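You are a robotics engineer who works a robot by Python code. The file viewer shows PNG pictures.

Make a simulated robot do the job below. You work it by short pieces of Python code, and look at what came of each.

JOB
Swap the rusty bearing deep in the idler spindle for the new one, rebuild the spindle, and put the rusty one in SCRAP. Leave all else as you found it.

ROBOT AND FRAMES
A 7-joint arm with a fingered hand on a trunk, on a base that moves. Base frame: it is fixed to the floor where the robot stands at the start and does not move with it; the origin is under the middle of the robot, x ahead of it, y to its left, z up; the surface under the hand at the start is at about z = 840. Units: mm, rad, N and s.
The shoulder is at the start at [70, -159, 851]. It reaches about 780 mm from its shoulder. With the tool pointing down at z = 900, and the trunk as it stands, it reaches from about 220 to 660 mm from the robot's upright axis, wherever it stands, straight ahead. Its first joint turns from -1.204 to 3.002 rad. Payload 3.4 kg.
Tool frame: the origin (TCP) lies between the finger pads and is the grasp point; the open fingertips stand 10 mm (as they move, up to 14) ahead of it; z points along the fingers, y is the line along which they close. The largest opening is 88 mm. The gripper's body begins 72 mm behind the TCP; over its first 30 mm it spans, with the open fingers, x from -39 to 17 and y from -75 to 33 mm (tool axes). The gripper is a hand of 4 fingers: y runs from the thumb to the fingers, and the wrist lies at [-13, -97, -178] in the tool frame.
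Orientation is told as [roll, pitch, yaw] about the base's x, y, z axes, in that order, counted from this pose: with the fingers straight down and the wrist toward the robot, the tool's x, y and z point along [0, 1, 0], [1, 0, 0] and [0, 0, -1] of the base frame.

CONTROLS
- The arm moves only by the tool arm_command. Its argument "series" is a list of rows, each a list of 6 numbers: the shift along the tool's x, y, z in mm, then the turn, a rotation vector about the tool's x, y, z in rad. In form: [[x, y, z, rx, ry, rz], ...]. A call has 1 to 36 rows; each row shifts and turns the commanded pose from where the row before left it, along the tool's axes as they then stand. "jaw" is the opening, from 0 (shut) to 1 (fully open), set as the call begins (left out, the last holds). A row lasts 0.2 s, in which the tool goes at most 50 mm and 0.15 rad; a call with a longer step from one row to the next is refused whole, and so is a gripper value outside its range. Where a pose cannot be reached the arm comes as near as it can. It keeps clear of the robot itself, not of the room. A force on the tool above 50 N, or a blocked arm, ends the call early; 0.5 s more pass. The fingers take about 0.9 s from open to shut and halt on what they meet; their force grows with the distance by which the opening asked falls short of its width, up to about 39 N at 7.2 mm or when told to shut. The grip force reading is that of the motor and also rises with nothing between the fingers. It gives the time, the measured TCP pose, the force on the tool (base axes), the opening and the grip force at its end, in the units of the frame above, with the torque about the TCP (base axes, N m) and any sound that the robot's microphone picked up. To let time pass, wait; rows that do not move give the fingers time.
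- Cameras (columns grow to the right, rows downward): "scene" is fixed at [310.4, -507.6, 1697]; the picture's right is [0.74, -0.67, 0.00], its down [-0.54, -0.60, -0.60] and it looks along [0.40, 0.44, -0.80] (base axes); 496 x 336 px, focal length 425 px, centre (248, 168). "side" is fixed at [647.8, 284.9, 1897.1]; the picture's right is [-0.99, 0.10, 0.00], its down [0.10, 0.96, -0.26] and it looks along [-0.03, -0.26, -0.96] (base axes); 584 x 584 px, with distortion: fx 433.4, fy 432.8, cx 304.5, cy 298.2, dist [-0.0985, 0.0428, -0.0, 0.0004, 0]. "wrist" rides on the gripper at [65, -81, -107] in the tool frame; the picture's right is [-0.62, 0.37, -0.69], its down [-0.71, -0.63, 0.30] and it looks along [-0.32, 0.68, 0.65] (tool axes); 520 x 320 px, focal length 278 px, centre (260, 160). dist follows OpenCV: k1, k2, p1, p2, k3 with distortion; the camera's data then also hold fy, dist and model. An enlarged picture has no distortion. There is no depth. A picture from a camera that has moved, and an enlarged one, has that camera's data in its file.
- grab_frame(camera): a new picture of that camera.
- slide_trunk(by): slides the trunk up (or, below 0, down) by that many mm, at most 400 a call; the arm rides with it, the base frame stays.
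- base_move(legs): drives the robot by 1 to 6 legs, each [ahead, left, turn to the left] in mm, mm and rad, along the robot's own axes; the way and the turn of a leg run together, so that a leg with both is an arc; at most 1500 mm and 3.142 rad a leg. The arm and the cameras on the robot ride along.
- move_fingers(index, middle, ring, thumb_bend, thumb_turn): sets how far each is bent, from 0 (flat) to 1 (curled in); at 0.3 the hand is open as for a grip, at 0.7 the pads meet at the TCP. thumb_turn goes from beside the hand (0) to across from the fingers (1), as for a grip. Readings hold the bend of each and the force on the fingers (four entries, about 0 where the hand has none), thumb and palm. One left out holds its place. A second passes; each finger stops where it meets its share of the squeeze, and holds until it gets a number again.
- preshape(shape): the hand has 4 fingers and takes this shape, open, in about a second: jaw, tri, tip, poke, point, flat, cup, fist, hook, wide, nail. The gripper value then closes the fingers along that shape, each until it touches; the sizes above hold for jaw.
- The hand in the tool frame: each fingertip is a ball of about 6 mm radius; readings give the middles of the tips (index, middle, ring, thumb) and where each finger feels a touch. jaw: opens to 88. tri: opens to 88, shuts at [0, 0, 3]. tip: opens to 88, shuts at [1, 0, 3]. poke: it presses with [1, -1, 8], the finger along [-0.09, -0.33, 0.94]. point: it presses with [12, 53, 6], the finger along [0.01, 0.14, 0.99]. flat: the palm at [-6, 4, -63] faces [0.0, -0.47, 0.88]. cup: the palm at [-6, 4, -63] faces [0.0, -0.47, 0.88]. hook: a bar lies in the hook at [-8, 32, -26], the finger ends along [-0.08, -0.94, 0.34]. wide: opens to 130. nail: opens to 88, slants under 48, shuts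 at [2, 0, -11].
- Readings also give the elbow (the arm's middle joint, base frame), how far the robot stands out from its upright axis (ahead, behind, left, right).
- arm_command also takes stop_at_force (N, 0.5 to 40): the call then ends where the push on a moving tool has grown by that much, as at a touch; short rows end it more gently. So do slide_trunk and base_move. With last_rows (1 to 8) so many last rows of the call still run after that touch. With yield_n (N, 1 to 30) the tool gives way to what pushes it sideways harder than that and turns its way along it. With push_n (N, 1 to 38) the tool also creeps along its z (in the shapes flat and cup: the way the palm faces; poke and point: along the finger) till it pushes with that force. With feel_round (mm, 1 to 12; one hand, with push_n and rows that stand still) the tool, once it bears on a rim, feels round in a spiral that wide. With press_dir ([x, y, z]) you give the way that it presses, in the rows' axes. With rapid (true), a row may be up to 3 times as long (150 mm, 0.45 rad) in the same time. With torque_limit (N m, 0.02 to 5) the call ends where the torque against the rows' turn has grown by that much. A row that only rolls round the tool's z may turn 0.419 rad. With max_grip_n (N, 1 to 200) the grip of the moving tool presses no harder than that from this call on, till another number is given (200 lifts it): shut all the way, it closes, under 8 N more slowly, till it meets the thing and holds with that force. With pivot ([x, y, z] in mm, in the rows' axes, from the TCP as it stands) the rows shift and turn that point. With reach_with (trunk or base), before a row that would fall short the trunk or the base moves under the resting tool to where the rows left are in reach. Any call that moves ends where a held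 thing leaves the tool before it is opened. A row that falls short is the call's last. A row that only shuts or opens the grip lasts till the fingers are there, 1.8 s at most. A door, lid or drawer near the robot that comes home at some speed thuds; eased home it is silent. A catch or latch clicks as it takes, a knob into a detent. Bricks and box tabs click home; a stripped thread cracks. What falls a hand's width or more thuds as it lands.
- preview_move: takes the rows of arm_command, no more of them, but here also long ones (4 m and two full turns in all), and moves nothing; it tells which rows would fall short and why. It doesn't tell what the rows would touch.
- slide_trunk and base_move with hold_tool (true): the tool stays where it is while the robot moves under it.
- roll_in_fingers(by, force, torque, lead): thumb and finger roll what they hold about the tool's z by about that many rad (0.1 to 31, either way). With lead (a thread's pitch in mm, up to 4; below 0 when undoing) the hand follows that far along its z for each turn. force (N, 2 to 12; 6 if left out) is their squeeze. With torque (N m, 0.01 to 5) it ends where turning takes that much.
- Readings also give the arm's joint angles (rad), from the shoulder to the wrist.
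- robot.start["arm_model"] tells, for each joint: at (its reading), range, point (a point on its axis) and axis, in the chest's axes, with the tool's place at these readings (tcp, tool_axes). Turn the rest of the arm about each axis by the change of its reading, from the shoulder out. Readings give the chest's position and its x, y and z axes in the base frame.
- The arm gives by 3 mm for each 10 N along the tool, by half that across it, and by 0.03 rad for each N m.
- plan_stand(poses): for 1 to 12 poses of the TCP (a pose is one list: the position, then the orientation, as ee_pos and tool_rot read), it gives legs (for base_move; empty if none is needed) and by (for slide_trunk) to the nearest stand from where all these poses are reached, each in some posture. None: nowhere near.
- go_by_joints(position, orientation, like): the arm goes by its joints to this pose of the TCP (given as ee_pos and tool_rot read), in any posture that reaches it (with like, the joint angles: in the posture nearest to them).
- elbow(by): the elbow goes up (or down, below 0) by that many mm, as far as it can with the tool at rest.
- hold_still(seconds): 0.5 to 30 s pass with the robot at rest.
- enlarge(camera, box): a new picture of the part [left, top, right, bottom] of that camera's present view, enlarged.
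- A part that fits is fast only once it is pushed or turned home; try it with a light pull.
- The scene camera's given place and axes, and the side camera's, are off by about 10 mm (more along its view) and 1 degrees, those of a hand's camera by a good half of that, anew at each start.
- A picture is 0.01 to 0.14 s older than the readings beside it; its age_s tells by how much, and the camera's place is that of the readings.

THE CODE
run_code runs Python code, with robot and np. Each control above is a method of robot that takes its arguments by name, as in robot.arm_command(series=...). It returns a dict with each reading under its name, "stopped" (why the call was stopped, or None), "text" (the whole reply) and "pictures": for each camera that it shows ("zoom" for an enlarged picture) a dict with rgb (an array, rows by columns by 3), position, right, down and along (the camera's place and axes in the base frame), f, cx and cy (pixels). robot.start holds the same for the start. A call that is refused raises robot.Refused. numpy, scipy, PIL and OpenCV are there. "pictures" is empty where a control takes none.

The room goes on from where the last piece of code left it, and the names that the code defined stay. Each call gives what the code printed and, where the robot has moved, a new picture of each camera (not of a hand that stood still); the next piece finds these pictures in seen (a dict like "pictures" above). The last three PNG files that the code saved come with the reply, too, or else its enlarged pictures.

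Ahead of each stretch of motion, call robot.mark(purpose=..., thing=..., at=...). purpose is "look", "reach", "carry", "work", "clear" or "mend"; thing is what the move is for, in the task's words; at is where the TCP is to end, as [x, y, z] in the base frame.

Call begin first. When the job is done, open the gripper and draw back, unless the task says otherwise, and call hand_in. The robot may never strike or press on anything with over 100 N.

Request:
begin()

```text
The code runs in /workdir/runs/start0.
time: 0.0
ee_pos: [523.5, -161.7, 1111.0]
tool_rot: [0.001, 0.001, -0.002]
contact_force: [0.4, 0.3, -0.4]
moment: [-0.02, -0.02, -0.04]
opening: 87.4
grasp_force: 0.0
shape: jaw
bend: [0.3, 0.3, 0.3, 0.3, 0.97]
finger forces: [0.0, 0.0, 0.0, 0.0, 0.0, 0.0]
fingertips: [[5.2, 48.6, 1.8], [-9.6, 50.0, 3.1], [-22.8, 49.8, 0.1], [-0.1, -49.8, 0.7]]
joint angles: [2.735, 0.117, 0.297, 0.567, -0.316, -1.548, 0.058]
elbow: [210.0, -182.2, 1094.8]
trunk travel left (down, up): [-473.0, 367.0]
robot x, y, heading: [1.1, -0.6, -0.001]
stands out: [588.0, 225.0, 222.0, 241.0]
chest position: [1.2, -1.1, 850.0]
chest axes: [[1.0, 0.0, -0.0005], [0.0, 1.0, 0.0009], [0.0005, -0.0009, 1.0]]
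at 0 s; pictures: scene, wrist, side
```

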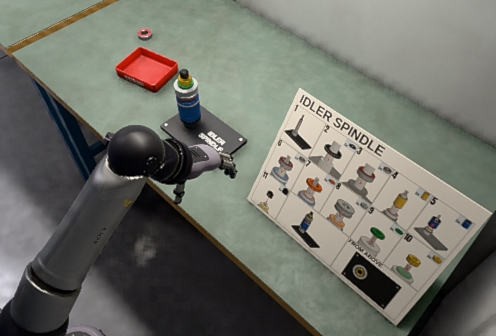

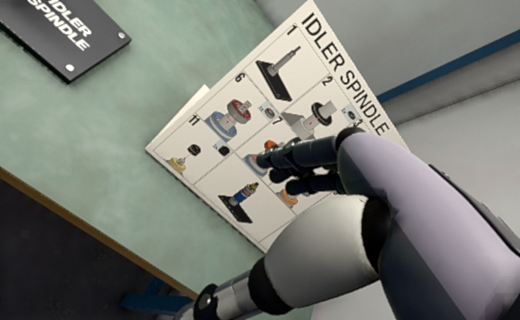

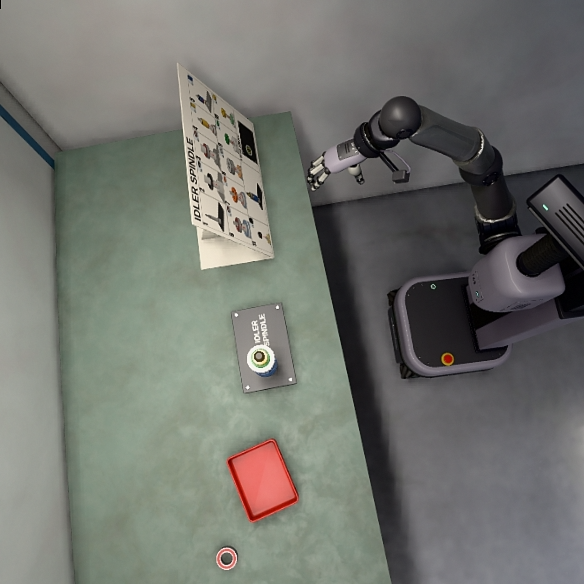

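```python
from PIL import Image
import cv2, json
print(robot.start.keys())
print(robot.start['arm_model'])
def save(p,name,scale=1):
    im=Image.fromarray(np.asarray(p['rgb']).astype(np.uint8))
    if scale!=1: im=im.resize((int(im.width*scale),int(im.height*scale)),Image.LANCZOS)
    im.save(name)
r=robot.enlarge(camera='scene',box=[240,80,496,336]); print(r['text']); p=r['pictures']['zoom']; print({k:v for k,v in p.items() if k!='rgb'}, p['rgb'].shape)
save(p,'a.png',1.5)
r=robot.enlarge(camera='scene',box=[150,60,250,160]); save(r['pictures']['zoom'],'b.png',1.5)
r=robot.enlarge(camera='wrist',box=[140,0,400,260]); save(r['pictures']['zoom'],'c.png',1.5)
```

```text
dict_keys(['stopped', 'text', 'time', 'ee_pos', 'tool_rot', 'contact_force', 'moment', 'opening', 'grasp_force', 'shape', 'bend', 'finger forces', 'fingertips', 'joint angles', 'elbow', 'trunk travel left (down, up)', 'robot x, y, heading', 'stands out', 'chest position', 'chest axes', 'pictures', 'arm_model'])
{'at': [2.73423, 0.11624, 0.2974, 0.56688, -0.31521, -1.54776, 0.05847], 'range': [[-1.15192, 2.96706], [-0.40143, 2.56563], [-2.56563, 2.56563], [0.03491, 2.51327], [-2.86234, 2.86234], [-2.00713, 2.00713], [-3.00197, 3.00197]], 'point': [[69.6, -91.4, 0.4], [69.6, -158.0, 0.5], [102.6, -167.7, 77.0], [205.0, -182.0, 245.7], [265.3, -185.2, 322.6], [426.4, -173.5, 438.5], [459.5, -173.6, 394.6]], 'axis': [[0.0, -1.0, 0.0009], [0.9184, -0.0004, -0.3957], [0.393, -0.1152, 0.9123], [-0.2252, 0.9499, 0.217], [0.8103, 0.0589, 0.5831], [0.0463, -0.9983, 0.0365], [0.6027, -0.0012, -0.798]], 'slides': [False, False, False, False, False, False, False], 'tcp': [523.4, -161.2, 260.8], 'tool_axes': [[0.0003, 1.0, -0.0012], [1.0, -0.0003, 0.0011], [0.0011, -0.0012, -1.0]]}
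1.31 times; it has an f, cx and cy of its own
{'position': array([ 310.4, -507.6, 1697. ]), 'right': array([ 0.7421, -0.6703,  0.    ]), 'down': array([-0.5379, -0.5954, -0.5968]), 'along': array([ 0.4001,  0.4429, -0.8024]), 'f': 557.5, 'cx': 170.5, 'cy': 115.5, 'age_s': 0.063} (336, 496, 3)
at 0 s; pictures: a.png, b.png, c.png
```

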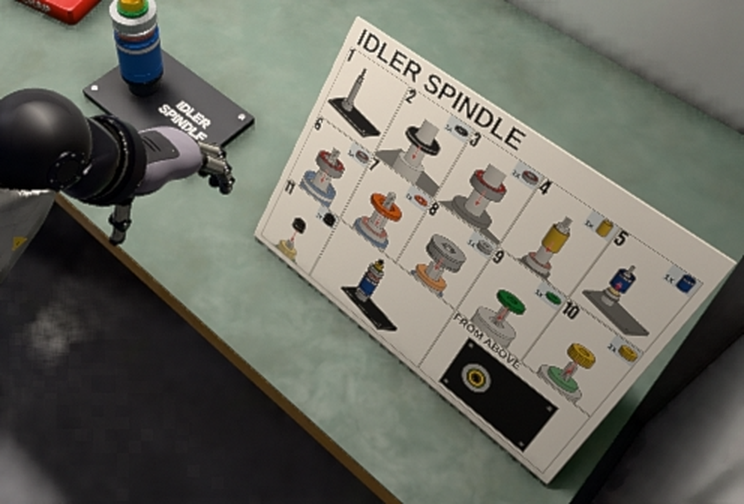

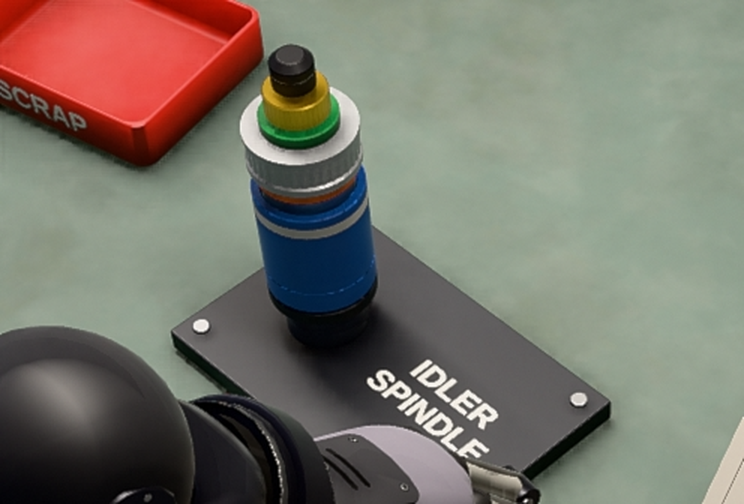

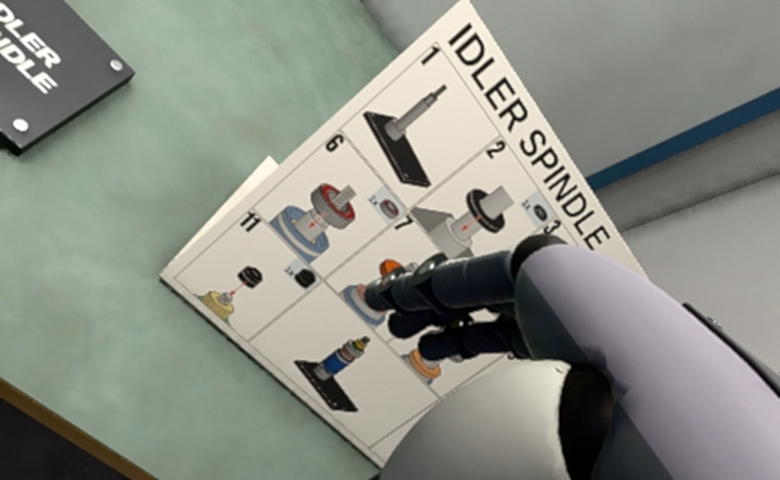

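```python
def zoom(cam,box):
    return robot.enlarge(camera=cam,box=box)['pictures']['zoom']
def proj(p,P):
    P=np.atleast_2d(np.asarray(P,float))-np.asarray(p['position'])
    x=P@np.asarray(p['right']);y=P@np.asarray(p['down']);z=P@np.asarray(p['along'])
    x=x/z;y=y/z
    if p.get('dist') is not None:
        k1,k2,p1,p2,k3=p['dist'];r2=x*x+y*y;s=1+k1*r2+k2*r2**2+k3*r2**3
        x,y=x*s+2*p1*x*y+p2*(r2+2*x*x),y*s+p1*(r2+2*y*y)+2*p2*x*y
    return np.stack([p['f']*x+p['cx'],p.get('fy',p['f'])*y+p['cy']],-1)
def ray(p,u,v):
    if p.get('dist') is not None:
        K=np.array([[p['f'],0,p['cx']],[0,p.get('fy',p['f']),p['cy']],[0,0,1.]])
        x,y=cv2.undistortPoints(np.array([[[u,v]]],float),K,np.array(p['dist'],float))[0,0]
    else: x,y=(u-p['cx'])/p['f'],(v-p['cy'])/p['f']
    d=np.asarray(p['along'])+x*np.asarray(p['right'])+y*np.asarray(p['down'])
    return np.asarray(p['position'],float),d/np.linalg.norm(d)
def atz(p,u,v,z):
    o,d=ray(p,u,v);return o+d*(z-o[2])/d[2]
def tri(obs):
    A=np.zeros((3,3));b=np.zeros(3);rs=[ray(*o) for o in obs]
    for o,d in rs:
        M=np.eye(3)-np.outer(d,d);A+=M;b+=M@o
    X=np.linalg.solve(A,b)
    return X,[float(np.linalg.norm(np.cross(X-o,d))) for o,d in rs]
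def mosaic(cam,x0,y0,nx,ny,w,h):
    rows=[]
    for j in range(ny):
        row=[]
        for i in range(nx):
            row.append(zoom(cam,[x0+i*w,y0+j*h,x0+(i+1)*w,y0+(j+1)*h]))
        rows.append(row)
    return rows
ms=mosaic('scene',240,80,3,4,83,56)
print([(q['f'],q['cx'],q['cy'],q['rgb'].shape) for q in ms[0]])
big=np.vstack([np.hstack([q['rgb'] for q in r]) for r in ms])
s=496/83
src=np.float32([[300,88],[493.5,212],[398,326],[247,199]])
src=(src-np.float32([240,80]))*np.float32([496/83,336/56])
dst=np.float32([[0,0],[1500,0],[1500,1000],[0,1000]])
H=cv2.getPerspectiveTransform(src,dst)
w=cv2.warpPerspective(big.astype(np.uint8),H,(1500,1000),flags=cv2.INTER_CUBIC)
Image.fromarray(w).save('a.png')
S0=robot.start['pictures']
print({k:v for k,v in S0['side'].items() if k!='rgb'})
print({k:v for k,v in S0['wrist'].items() if k!='rgb'})
save(zoom('side',[212,310,310,408]),'b.png',1.5)
save(zoom('side',[180,487,277,584]),'c.png',1.5)
```

```text
[(2538.4, 47.8, 526.6, (336, 496, 3)), (2538.4, -448.2, 526.6, (336, 496, 3)), (2538.4, -944.2, 526.6, (336, 496, 3))]
{'position': array([ 647.8,  284.9, 1897.1]), 'right': array([-0.9945,  0.1049,  0.    ]), 'down': array([ 0.1012,  0.959 , -0.2646]), 'along': array([-0.0278, -0.2631, -0.9644]), 'f': 433.4, 'cx': 304.5, 'cy': 298.2, 'fy': 432.8, 'dist': array([-0.0985,  0.0428, -0.    ,  0.0004,  0.    ]), 'model': 'radial', 'age_s': 0.084}
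{'position': array([ 443.7,  -97.9, 1215.6]), 'right': array([ 0.3674, -0.6203,  0.693 ]), 'down': array([-0.6308, -0.7137, -0.3045]), 'along': array([ 0.6835, -0.3253, -0.6535]), 'f': 278.4, 'cx': 260.0, 'cy': 160.0, 'age_s': 0.037}
at 0 s; pictures: a.png, b.png, c.png
```

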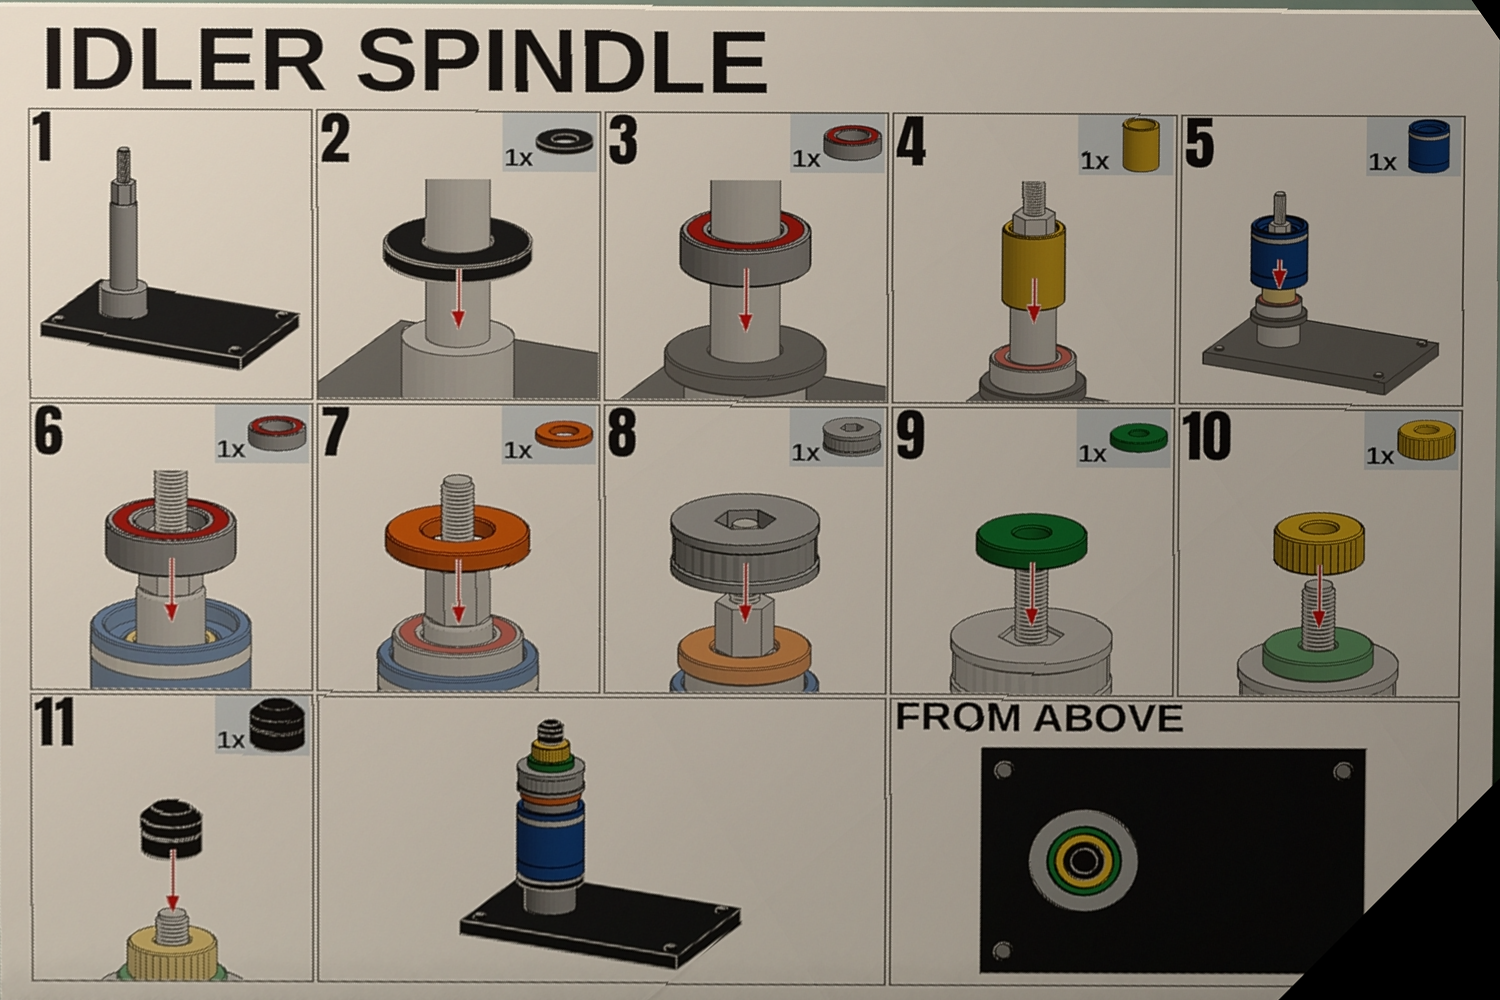

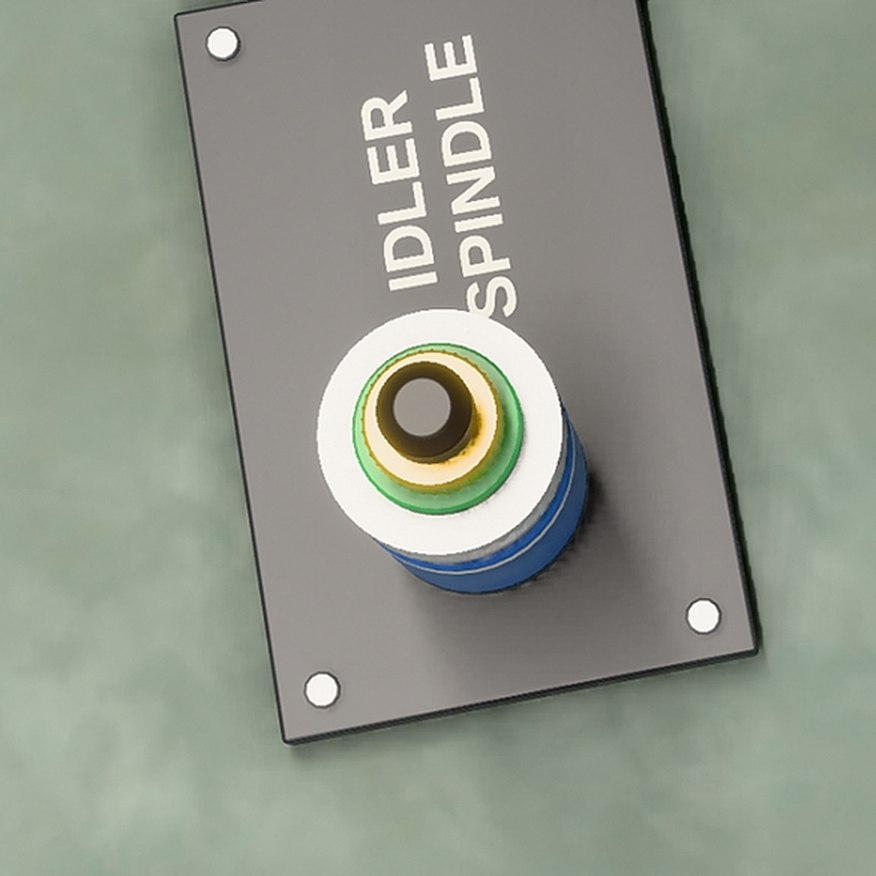

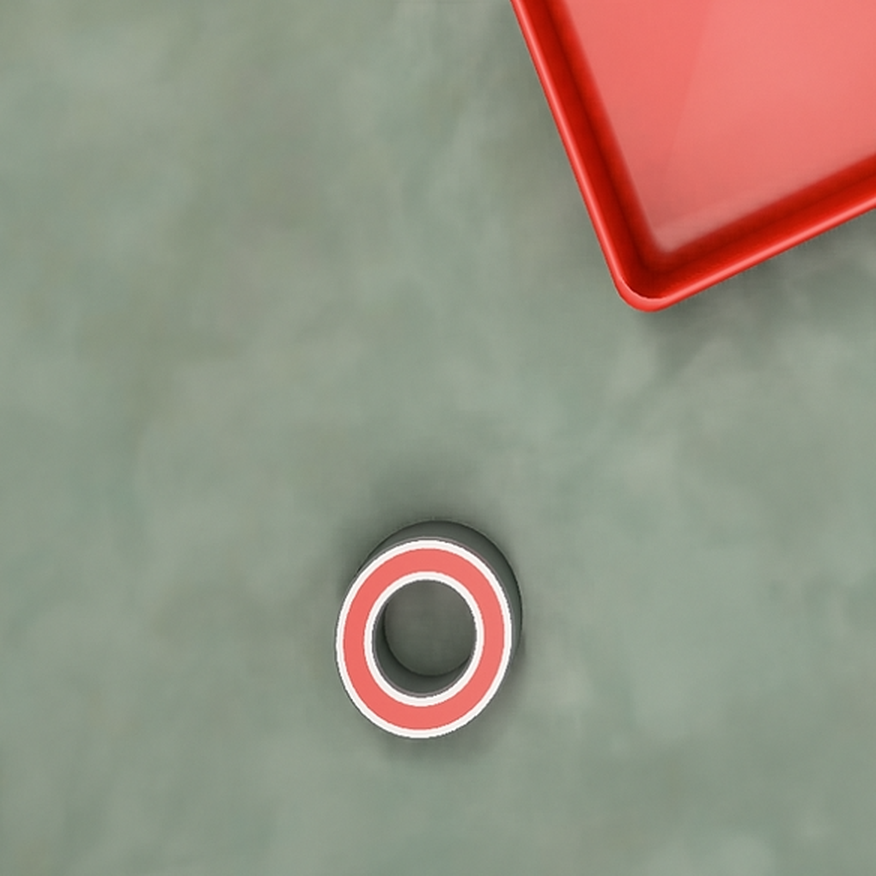

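```python
Zs1=zoom('scene',[146,64,229,120]); Zs2=zoom('scene',[150,95,250,163]); Zt=zoom('side',[212,300,310,398])
save(Zs1,'a.png',2); save(Zs2,'b.png',2); save(Zt,'c.png',2)
for q in (Zs1,Zs2,Zt): print({k:v for k,v in q.items() if k!='rgb'})
```

```text
{'position': array([ 310.4, -507.6, 1697. ]), 'right': array([ 0.7421, -0.6703,  0.    ]), 'down': array([-0.5379, -0.5954, -0.5968]), 'along': array([ 0.4001,  0.4429, -0.8024]), 'f': 2538.4, 'cx': 609.5, 'cy': 622.2, 'age_s': 0.063}
{'position': array([ 310.4, -507.6, 1697. ]), 'right': array([ 0.7421, -0.6703,  0.    ]), 'down': array([-0.5379, -0.5954, -0.5968]), 'along': array([ 0.4001,  0.4429, -0.8024]), 'f': 2098.8, 'cx': 485.2, 'cy': 360.7, 'age_s': 0.063}
{'position': array([ 647.8,  284.9, 1897.1]), 'right': array([-0.9945,  0.1049,  0.    ]), 'down': array([ 0.1012,  0.959 , -0.2646]), 'along': array([-0.0278, -0.2631, -0.9644]), 'f': 2553.1, 'cx': 550.9, 'cy': -10.5, 'age_s': 0.084}
at 0 s; pictures: a.png, b.png, c.png
```

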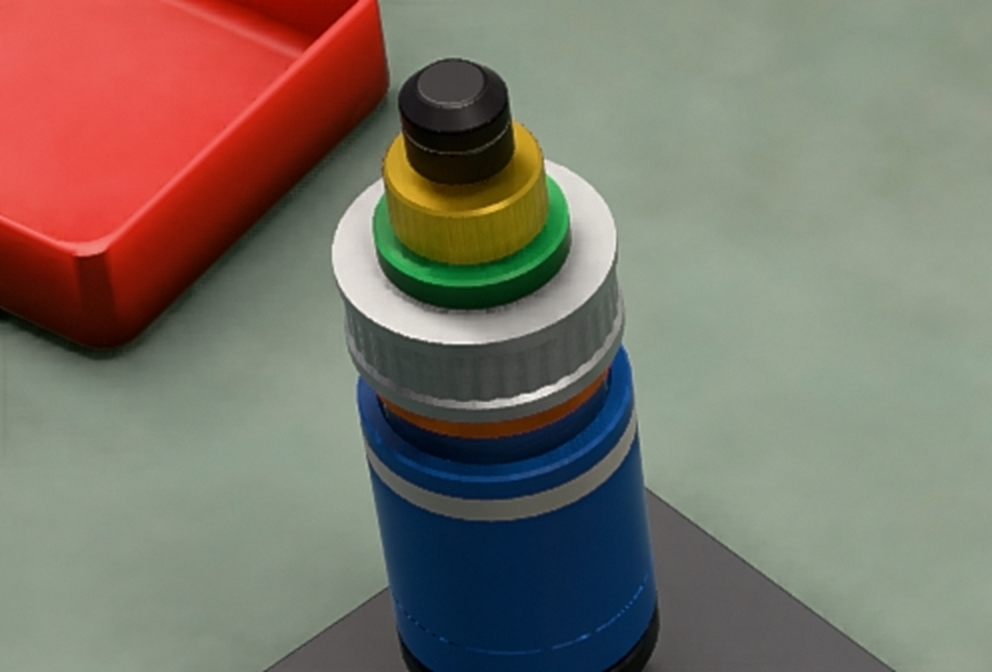

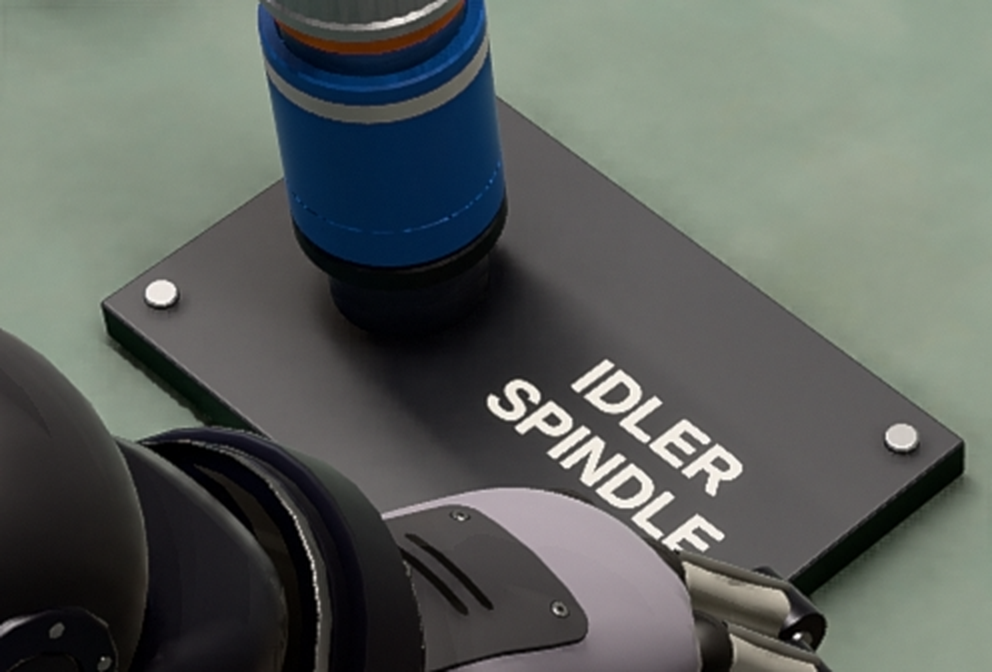

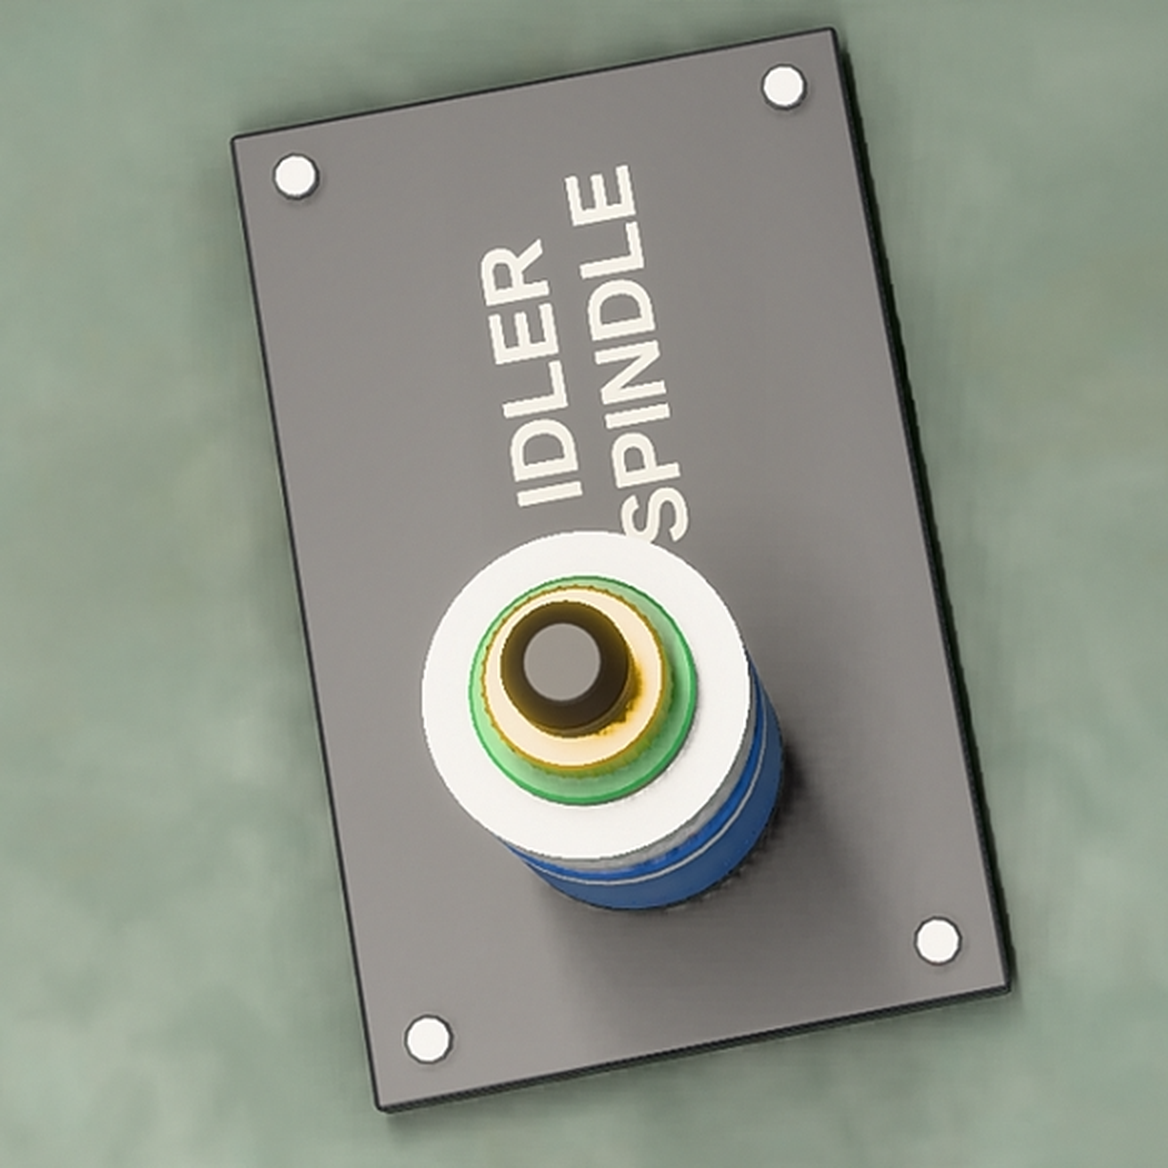

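```python
pts={'captop':[(Zs1,451/2,84/2),(Zt,562/2,662/2)],
'boltFR':[(Zs2,901/2,437/2),(Zt,295/2,176/2)],
'boltNL':[(Zs2,161/2,293/2),(Zt,937/2,940/2)],
'cornerFR':[(Zs2,964/2,441/2),(Zt,233/2,139/2)],
'cornerNL':[(Zs2,102/2,304/2),(Zt,1008/2,985/2)],
'pulleytop':[(Zs1,474/2,248/2),(Zt,586/2,694/2)]}
for k,o in pts.items(): 
    X,e=tri(o); print(k,X.round(1),np.round(e,1))
Zh1=zoom('scene',[160,135,260,210]);Zh2=zoom('side',[295,120,393,218]);Zw=zoom('wrist',[0,0,160,98])
save(Zh1,'a.png',2);save(Zh2,'b.png',2);save(Zw,'c.png',2)
from scipy.spatial.transform import Rotation as Rot
R0=np.array([[0,1,0],[1,0,0],[0,0,-1.]]).T
def Rof(rpy): return Rot.from_euler('xyz',rpy).as_matrix()@R0
st=robot.start
T=np.array(st['ee_pos'])+np.array(st['fingertips'])@Rof(st['tool_rot']).T
print(T); print(proj(Zh1,T)*2); print(proj(Zh2,T)*2)
```

```text
captop [ 720.8  162.1 1040.1] [5.3 5.3]
boltFR [782.2  31.1 863.5] [7.6 7.6]
boltNL [665.9 199.9 865.7] [6.2 6.2]
cornerFR [795.1  21.1 860.5] [7.5 7.5]
cornerNL [652.9 209.8 862.7] [6. 6.]
pulleytop [720.6 162.1 998. ] [5.6 5.6]
[[ 572.10848729 -156.5954093  1109.1566018 ]
 [ 573.47757163 -171.39686967 1107.84040311]
 [ 573.25415295 -184.59944264 1110.82740012]
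 [ 473.6992258  -161.69969847 1110.34970069]]
[[622.84470379 301.13233367]
 [678.65728031 347.56994783]
 [722.82321723 381.00304277]
 [225.28393046 606.61856326]]
[[284.71993479 830.59176632]
 [267.28593791 760.4280519 ]
 [260.61586774 685.19684316]
 [835.90049605 748.80909486]]
at 0 s; pictures: a.png, b.png, c.png
```

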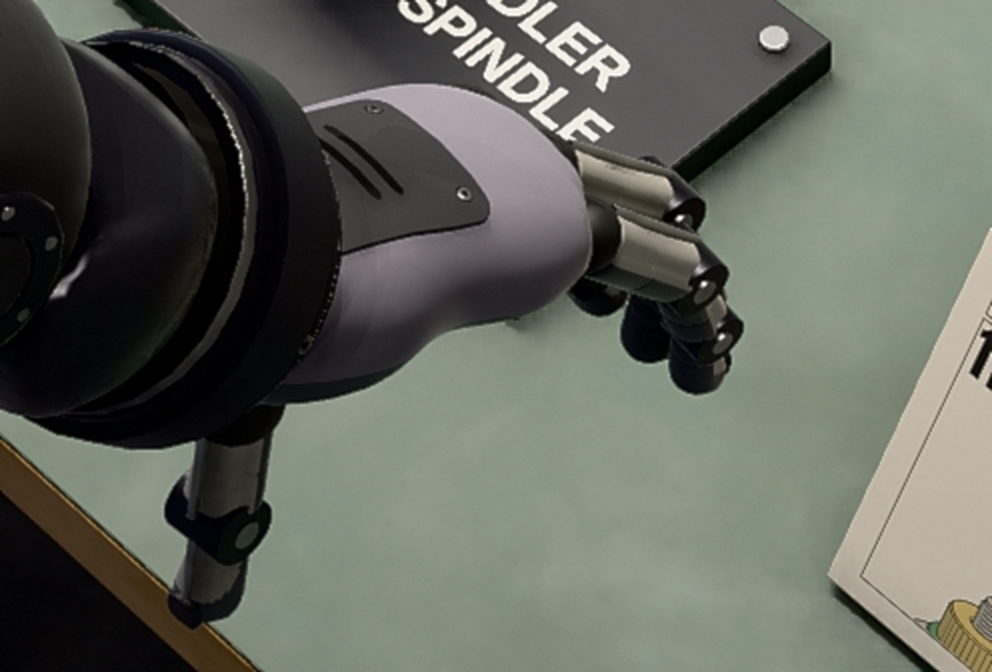

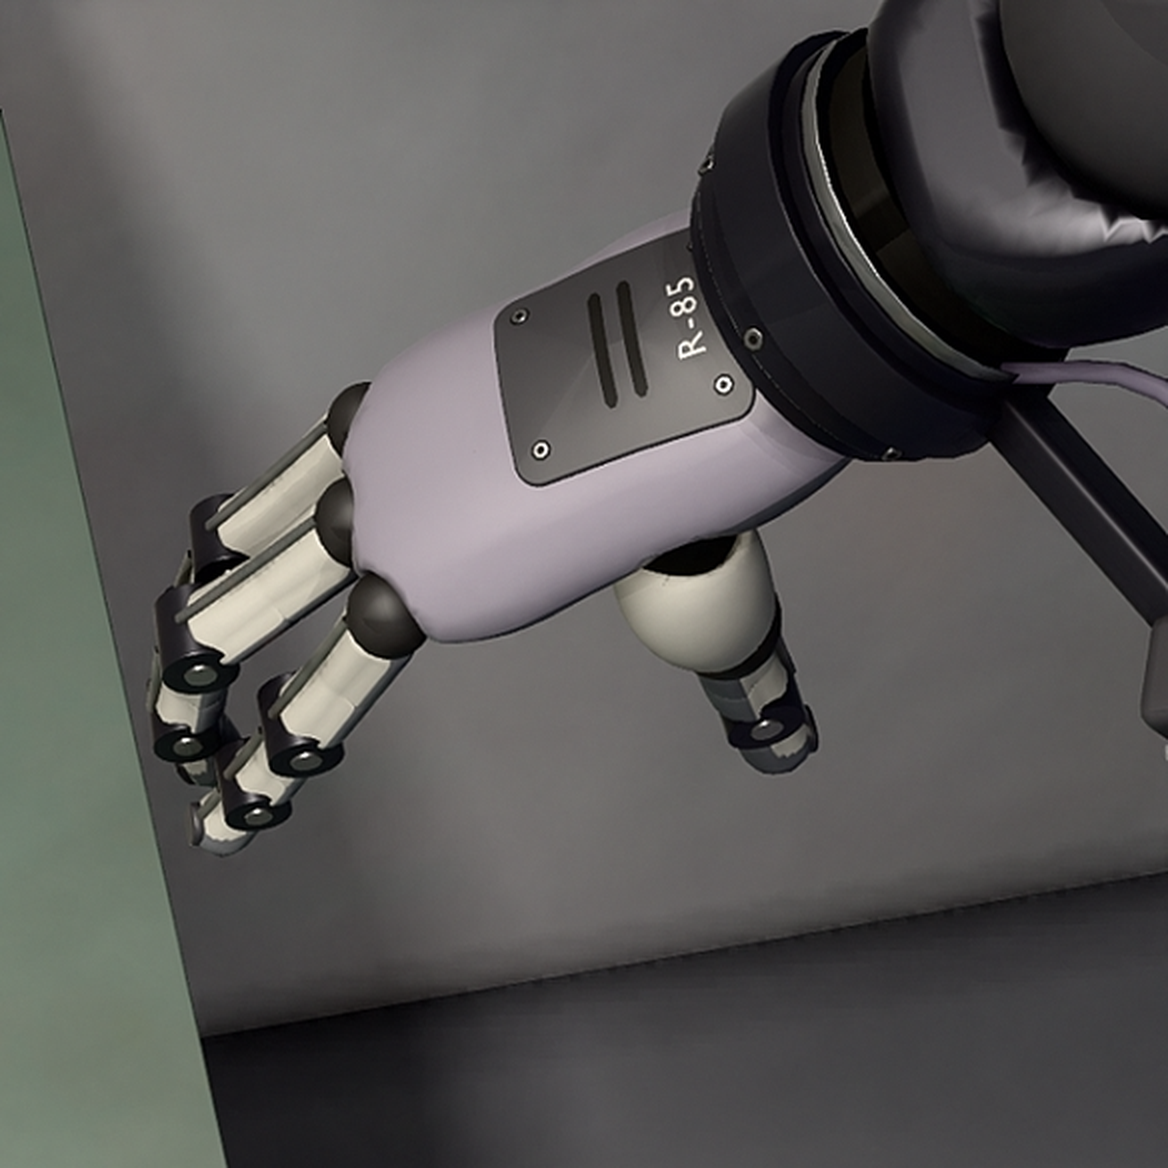

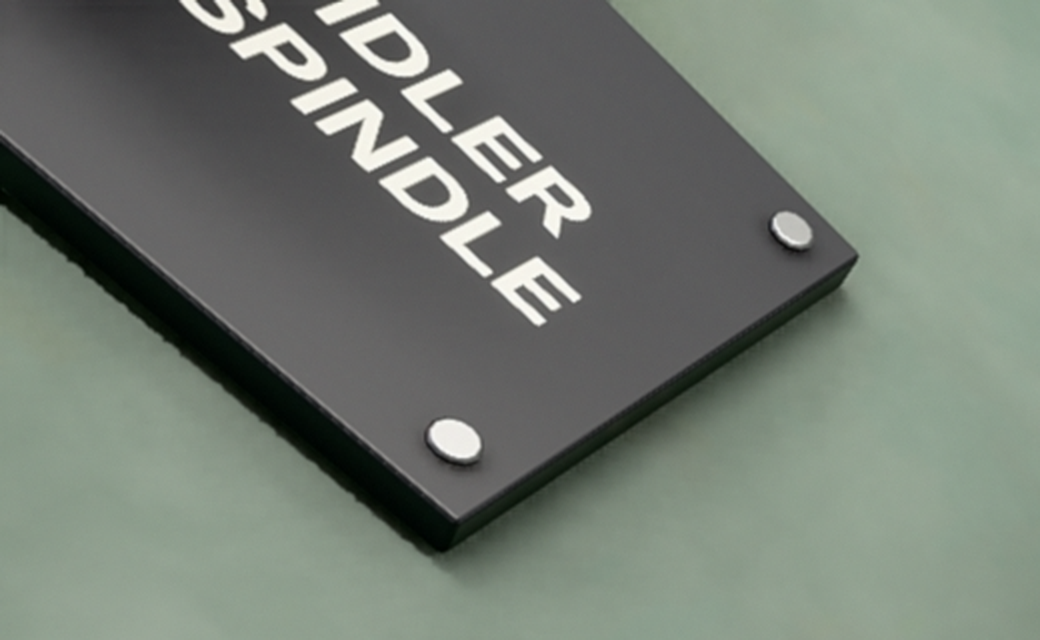

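```python
Zb1=zoom('scene',[100,15,210,95]);Zb2=zoom('side',[190,425,345,580]);Zw2=zoom('wrist',[225,115,345,205])
save(Zb1,'a.png',2);save(Zb2,'b.png',2);save(Zw2,'c.png',2)
print(proj(Zw2,T)*2, proj(S0['wrist'],T))
```

```text
[[ 452.38620139  244.85993066]
 [ 543.27346912  356.81054964]
 [ 649.65848744  448.85792835]
 [ -59.68571792 1375.16322994]] [[275.49754394 149.43164833]
 [288.2807183  165.17735527]
 [303.24363085 178.12369771]
 [203.47530369 308.40731697]]
at 0 s; pictures: a.png, b.png, c.png
```

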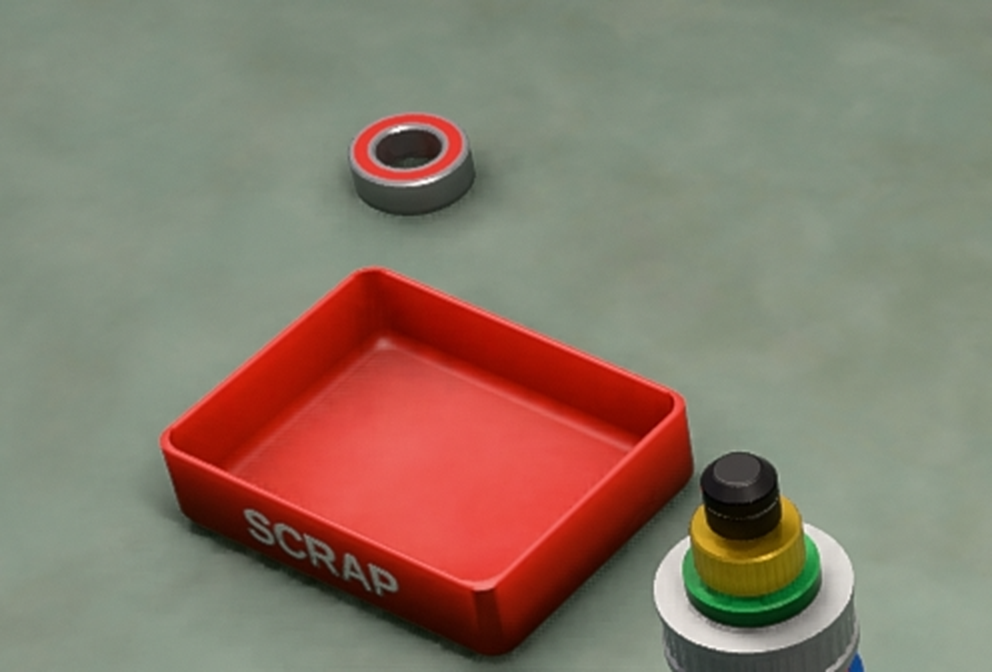

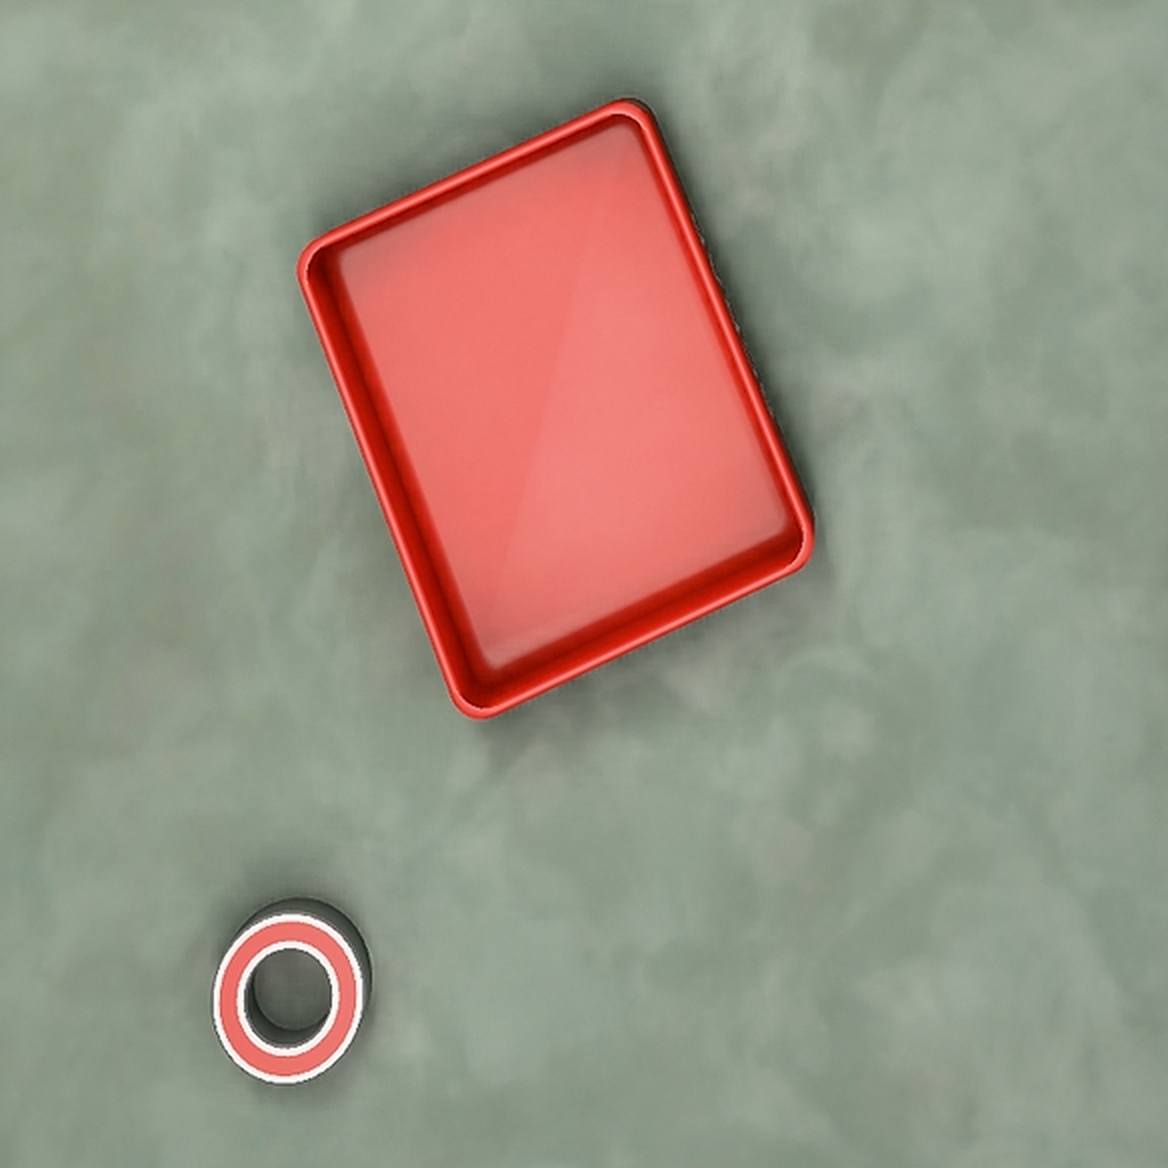

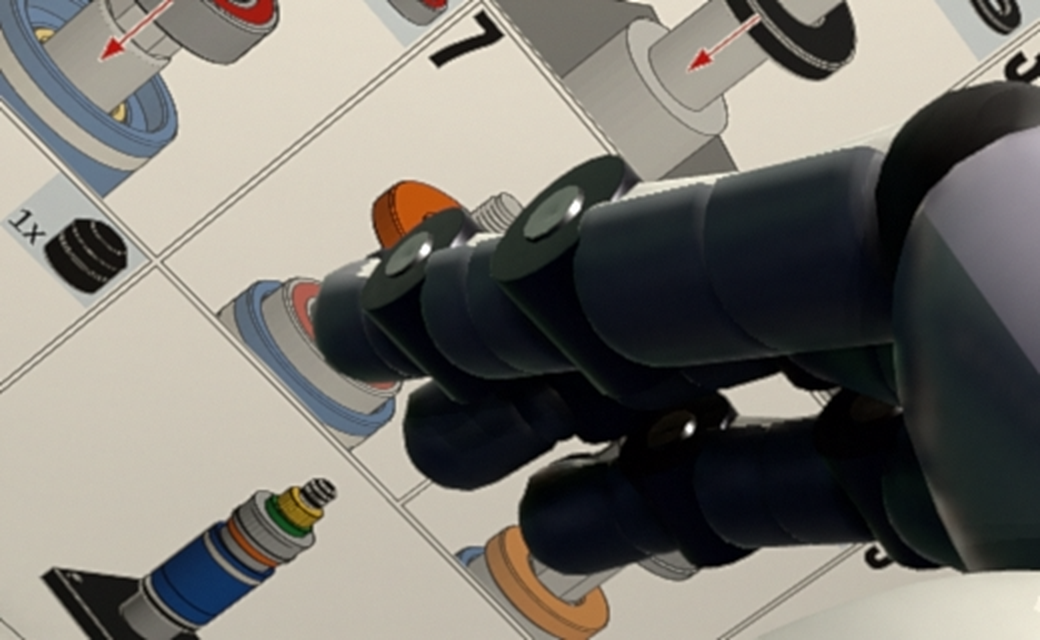

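```python
from scipy.optimize import least_squares
np.set_printoptions(suppress=True,precision=2,linewidth=160)
def camname(p):
    pos=np.asarray(p['position'])
    if np.linalg.norm(pos-[310.4,-507.6,1697])<1: return 'scene'
    if np.linalg.norm(pos-[647.8,284.9,1897.1])<1: return 'side'
    return 'wrist'
CAL={'scene':np.zeros(6),'side':np.zeros(6),'wrist':np.zeros(6)}
def cor(p,cal=None):
    c=(cal or CAL)[camname(p)]
    A=np.array([p['right'],p['down'],p['along']],float).T
    U,_,Vt=np.linalg.svd(A);A=U@Vt
    q=dict(p);q['position']=np.asarray(p['position'])+A@c[:3]
    B=A@Rot.from_rotvec(c[3:6]).as_matrix()
    q['right'],q['down'],q['along']=B.T
    return q
OBS=[] # (name,pic,u,v,sigma px)
KNOWN={} # name:(xyz,sigma)
def ob(name,p,u,v,s=2,sig=1.0):
    OBS.append((name,{k:x for k,x in p.items() if k!='rgb'},u/s,v/s,sig))
ob('captop',Zs1,451,84);ob('captop',Zt,562,662)
ob('pulleytop',Zs1,474,249,sig=2);ob('pulleytop',Zt,586,694)
ob('bFR',Zs2,901,437);ob('bFR',Zt,295,176);ob('bFR',Zw,792,230)
ob('bNR',Zt,783,86);ob('bNR',Zw,455,440)
ob('bNL',Zs2,161,293);ob('bNL',Zt,937,940)
ob('cFR',Zs2,964,441,sig=1.5);ob('cFR',Zt,232,138,sig=1.5);ob('cFR',Zw,858,257,sig=1.5)
ob('cNR',Zt,834,28,sig=1.5);ob('cNR',Zw,457,519,sig=1.5)
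ob('cNL',Zs2,102,304,sig=1.5);ob('cNL',Zt,1009,986,sig=1.5)
ob('newb',Zb1,409,148);ob('newb',Zb2,288,998)
ob('tNR',Zb1,484,585,sig=2);ob('tNR',Zb2,634,107,sig=2)
ob('tNL',Zb1,166,440,sig=2);ob('tNL',Zb2,805,554,sig=2)
ob('tFL',Zb1,371,270,sig=2);ob('tFL',Zb2,470,710,sig=2)
ob('tFR',Zb1,681,400,sig=2);ob('tFR',Zb2,305,258,sig=2)
ob('scr1',Zh1,463,194);ob('scr1',Zh2,519,316)
ob('scr2',Zh1,374,108);ob('scr2',Zh2,541,450)
for n,t in zip(['i0','m0','r0','t0'],T): KNOWN[n]=(t,0.7)
ob('i0',Zw2,372,322,sig=4);ob('m0',Zw2,463,432,sig=4);ob('r0',Zw2,578,515,sig=4)
ob('r0',Zh1,697,367,sig=3);ob('m0',Zh1,648,335,sig=3);ob('i0',Zh1,598,290,sig=4);ob('t0',Zh1,205,595,sig=5)
ob('i0',Zh2,222,826,sig=3);ob('t0',Zh2,776,742,sig=3)
ob('bdTL',S0['scene'],299.5,88,1,1);ob('bdTL',S0['wrist'],309.5,-1,1,1.5);ob('bdTL',S0['side'],192,224,1,1)
ob('bdBL',Zh1,829,577,sig=2);ob('bdBL',S0['wrist'],145,149,1,1);ob('bdBL',S0['side'],273,257,1,1)
ob('bdTR',S0['scene'],493.5,212,1,1);ob('bdTR',S0['side'],177.5,63,1,1)
EXTRA=[]
PT={}
def bundle(verbose=True):
    global CAL,PT
    names=sorted({o[0] for o in OBS})
    x0=[]
    for n in names:
        if n in KNOWN: x0.append(KNOWN[n][0])
        elif n in PT: x0.append(PT[n])
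        else: x0.append(tri([(cor(o[1]),o[2],o[3]) for o in OBS if o[0]==n])[0])
    cams=['scene','side','wrist']
    x0=np.r_[np.concatenate([CAL[c] for c in cams]),np.ravel(x0)]
    def un(x): return {c:x[6*i:6*i+6] for i,c in enumerate(cams)},dict(zip(names,x[18:].reshape(-1,3)))
    def res(x):
        cal,P=un(x);r=[];cache={}
        for n,p,u,v,s in OBS:
            key=(tuple(p['position']),p['f'],p['cx'],p['cy'])
            if key not in cache: cache[key]=cor(p,cal)
            r+=list((proj(cache[key],P[n])[0]-[u,v])/s)
        for n in names:
            if n in KNOWN: r+=list((P[n]-KNOWN[n][0])/KNOWN[n][1])
        for c in cams:
            k=0.6 if c=='wrist' else 1
            r+=list(cal[c][:3]/(k*np.array([7,7,12])))+list(cal[c][3:]/(k*0.012))
        for f in EXTRA: r+=list(np.atleast_1d(f(P)))
        return np.array(r)
    s=least_squares(res,x0,x_scale='jac',loss='soft_l1',f_scale=2)
    CAL,PT=un(s.x)
    cov=np.linalg.inv(s.jac.T@s.jac);sd=np.sqrt(np.diag(cov))
    if verbose:
        for c in cams: print(c,CAL[c][:3],np.degrees(CAL[c][3:]))
        for i,n in enumerate(names): print(n,PT[n],sd[18+3*i:21+3*i])
        r=res(s.x)
        print([(o[0],camname(o[1]),r[2*i:2*i+2].round(1).tolist()) for i,o in enumerate(OBS) if np.abs(r[2*i:2*i+2]).max()>2])
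EXTRA.append(lambda P:[(P['bFR'][2]-P['bNR'][2])/.2,(P['bFR'][2]-P['bNL'][2])/.2,(P['cFR'][2]-P['cNR'][2])/.2,(P['cFR'][2]-P['cNL'][2])/.2]+[(P['tNR'][2]-P[k][2])/.3 for k in('tNL','tFL','tFR')]+[(P['bdTL'][2]-P['bdTR'][2])/1]+list((P['captop'][:2]-P['pulleytop'][:2])/.5))
bundle()
```

```text
scene [ 4.27  3.7  -5.82] [ 0.14  0.06 -0.52]
side [ 1.82 -0.49  4.31] [-0.03  0.53  0.18]
wrist [ 6.02 -7.   -3.08] [-0.08  0.25  0.07]
bFR [776.53  28.46 865.03] [2.63 2.32 3.25]
bNL [660.8  197.63 865.06] [2.44 3.39 3.26]
bNR [674.6   20.15 865.  ] [1.94 2.09 3.25]
bdBL [ 671.72 -114.03  853.17] [2.17 1.69 3.83]
bdTL [ 820.32 -105.17 1107.36] [2.98 1.96 1.98]
bdTR [ 844.59 -517.37 1107.5 ] [3.79 3.76 2.09]
cFR [789.23  18.25 862.41] [2.75 2.31 3.32]
cNL [647.66 207.71 862.4 ] [2.46 3.49 3.32]
cNR [663.43   8.3  862.43] [1.9  2.02 3.32]
captop [ 715.67  159.87 1040.85] [2.35 2.93 2.01]
i0 [ 572.14 -156.55 1108.98] [0.58 0.56 0.61]
m0 [ 573.14 -171.25 1107.77] [0.62 0.57 0.61]
newb [839.31 569.4  867.17] [5.02 7.24 5.53]
pulleytop [715.54 159.82 998.43] [2.38 2.95 2.4 ]
r0 [ 573.38 -184.62 1111.07] [0.6  0.58 0.62]
scr1 [ 524.54 -185.87 1206.64] [0.81 0.85 1.32]
scr2 [ 524.49 -161.59 1206.77] [0.81 0.84 1.34]
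t0 [ 473.76 -161.85 1110.22] [0.64 0.64 0.67]
tFL [777.35 494.34 884.91] [4.32 6.26 4.26]
tFR [818.53 362.   884.91] [4.05 5.09 4.25]
tNL [673.2  462.82 884.89] [3.72 5.87 4.25]
tNR [713.38 328.82 884.9 ] [3.33 4.67 4.24]
[]
at 0 s; pictures: none, as the robot has not moved
```

```python
def circ(c,r,z,n=180):
    a=np.linspace(0,2*np.pi,n);return np.c_[c[0]+r*np.cos(a),c[1]+r*np.sin(a),np.full(n,z)]
def overlay(p,curves,name,s=2,marks=()):
    im=cv2.resize(np.asarray(p['rgb']).astype(np.uint8),None,fx=s,fy=s,interpolation=cv2.INTER_CUBIC)
    q=cor(p)
    for C in curves:
        uv=proj(q,C)*s
        for u,v in uv[::3]: cv2.circle(im,(int(round(u)),int(round(v))),1,(255,0,255),-1)
    for m in marks:
        u,v=proj(q,m)[0]*s; cv2.drawMarker(im,(int(round(u)),int(round(v))),(0,255,255),cv2.MARKER_CROSS,14,1)
    Image.fromarray(im).save(name)
AX=PT['captop'][:2].copy()
def fitring(p,uvs,s=2,c=None,z0=980,r0=20):
    c=AX if c is None else c
    q=cor(p)
    f=lambda x:[np.linalg.norm(atz(q,u/s,v/s,x[1])[:2]-c)-x[0] for u,v in uvs]
    o=least_squares(f,[r0,z0]);return o.x,np.abs(o.fun).max()
for n,p,uv in [('cap shoulder',Zs1,[(398,99),(510,97),(456,136)]),('cap bottom',Zs1,[(407,158),(514,152),(462,184)]),
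 ('nut top',Zs1,[(384,168),(545,160),(466,218)]),('nut bot',Zs1,[(390,222),(548,212),(470,264)]),
 ('green top',Zs1,[(373,222),(570,213),(474,286)]),('green bot',Zs1,[(377,250),(571,238),(476,308)]),
 ('pulley top',Zs1,[(332,255),(617,243),(478,344)]),('pulley bot',Zs1,[(347,340),(625,322),(490,422)]),
 ('orange bot',Zs1,[(385,403),(606,380),(495,438)]),
 ('housing top',Zs1,[(358,400),(634,382),(497,484)]),('housing bot',Zs2,[(292,205),(505,188),(400,268)]),('washer bot',Zs2,[(295,226),(507,208),(402,287)]),('boss bot',Zs2,[(331,288),(490,275),(410,337)])]:
    print(n,*fitring(p,uv))
q=cor(Zt)
for n,d,z in [('cap',128,1035),('nut',182,1020),('green',226,1005),('pulley',328,998)]:
    print(n,d/2/q['f']*(np.r_[AX,z]-q['position'])@q['along'])
q=cor(Zb2)
print([np.linalg.norm(atz(q,u/2,v/2,865)[:2]-atz(q,288/2,998/2,865)[:2]) for u,v in [(212,1000),(363,997),(291,914),(283,1083),(245,1000),(331,997)]])
q=cor(S0['side'])
for u,v in [(290,112),(389,583),(55,151),(75,583),(201,269),(273,257)]: print(atz(q,u,v,848))
for u,v in [(400,281),(412,377),(388,292),(401,378),(510,360)]: print(atz(q,u,v,250),atz(q,u,v,100))
save(zoom('scene',[0,0,200,200]),'a.png',2)
save(zoom('side',[330,200,584,454]),'b.png',1.5)
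```

```text
cap shoulder [  10.91 1037.07] 0.1670535684137704
cap bottom [ 66.25 963.9 ] 6.80852359043174
nut top [ 70.5  955.93] 12.832936795902235
nut bot [ 76.61 936.09] 11.326070032006598
green top [ 76.04 934.9 ] 16.58891682706807
green bot [ 79.31 924.63] 15.598011815187022
pulley top [ 28.61 999.07] 0.0015302775239121047
pulley bot [ 28.41 977.65] 0.06105249349228714
orange bot [ 25.61 970.43] 0.25362062834433274
housing top [ 28.55 960.39] 0.15015742926364695
housing bot [ 28.03 896.6 ] 0.01750332017327949
washer bot [ 28.11 889.48] 0.0991311484076931
boss bot [ 788.   1699.46] 9.496261554886587e-10
cap 21.491276861944982
nut 31.073542721902438
green 39.22611984172675
pulley 57.36360478030659
[np.float64(22.60037483620409), np.float64(22.324787928034038), np.float64(22.326230046424264), np.float64(22.30199633026129), np.float64(12.783638737401922), np.float64(12.794599569465607)]
[ 585.85 -560.01  848.  ]
[493.31 664.7  848.  ]
[1267.64 -512.13  848.  ]
[1181.61  593.6   848.  ]
[ 860.47 -105.82  848.  ]
[ 674.12 -118.09  848.  ]
[ 195.2  -192.02  250.  ] [ 154.06 -235.43  100.  ]
[212.75 189.33 250.  ] [173.21 180.74 100.  ]
[ 250.8  -151.89  250.  ] [ 214.74 -191.64  100.  ]
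[255.14 188.1  250.  ] [219.47 179.4  100.  ]
[-182.17  171.36  250.  ] [-257.76  161.12  100.  ]
at 0 s; pictures: a.png, b.png
```

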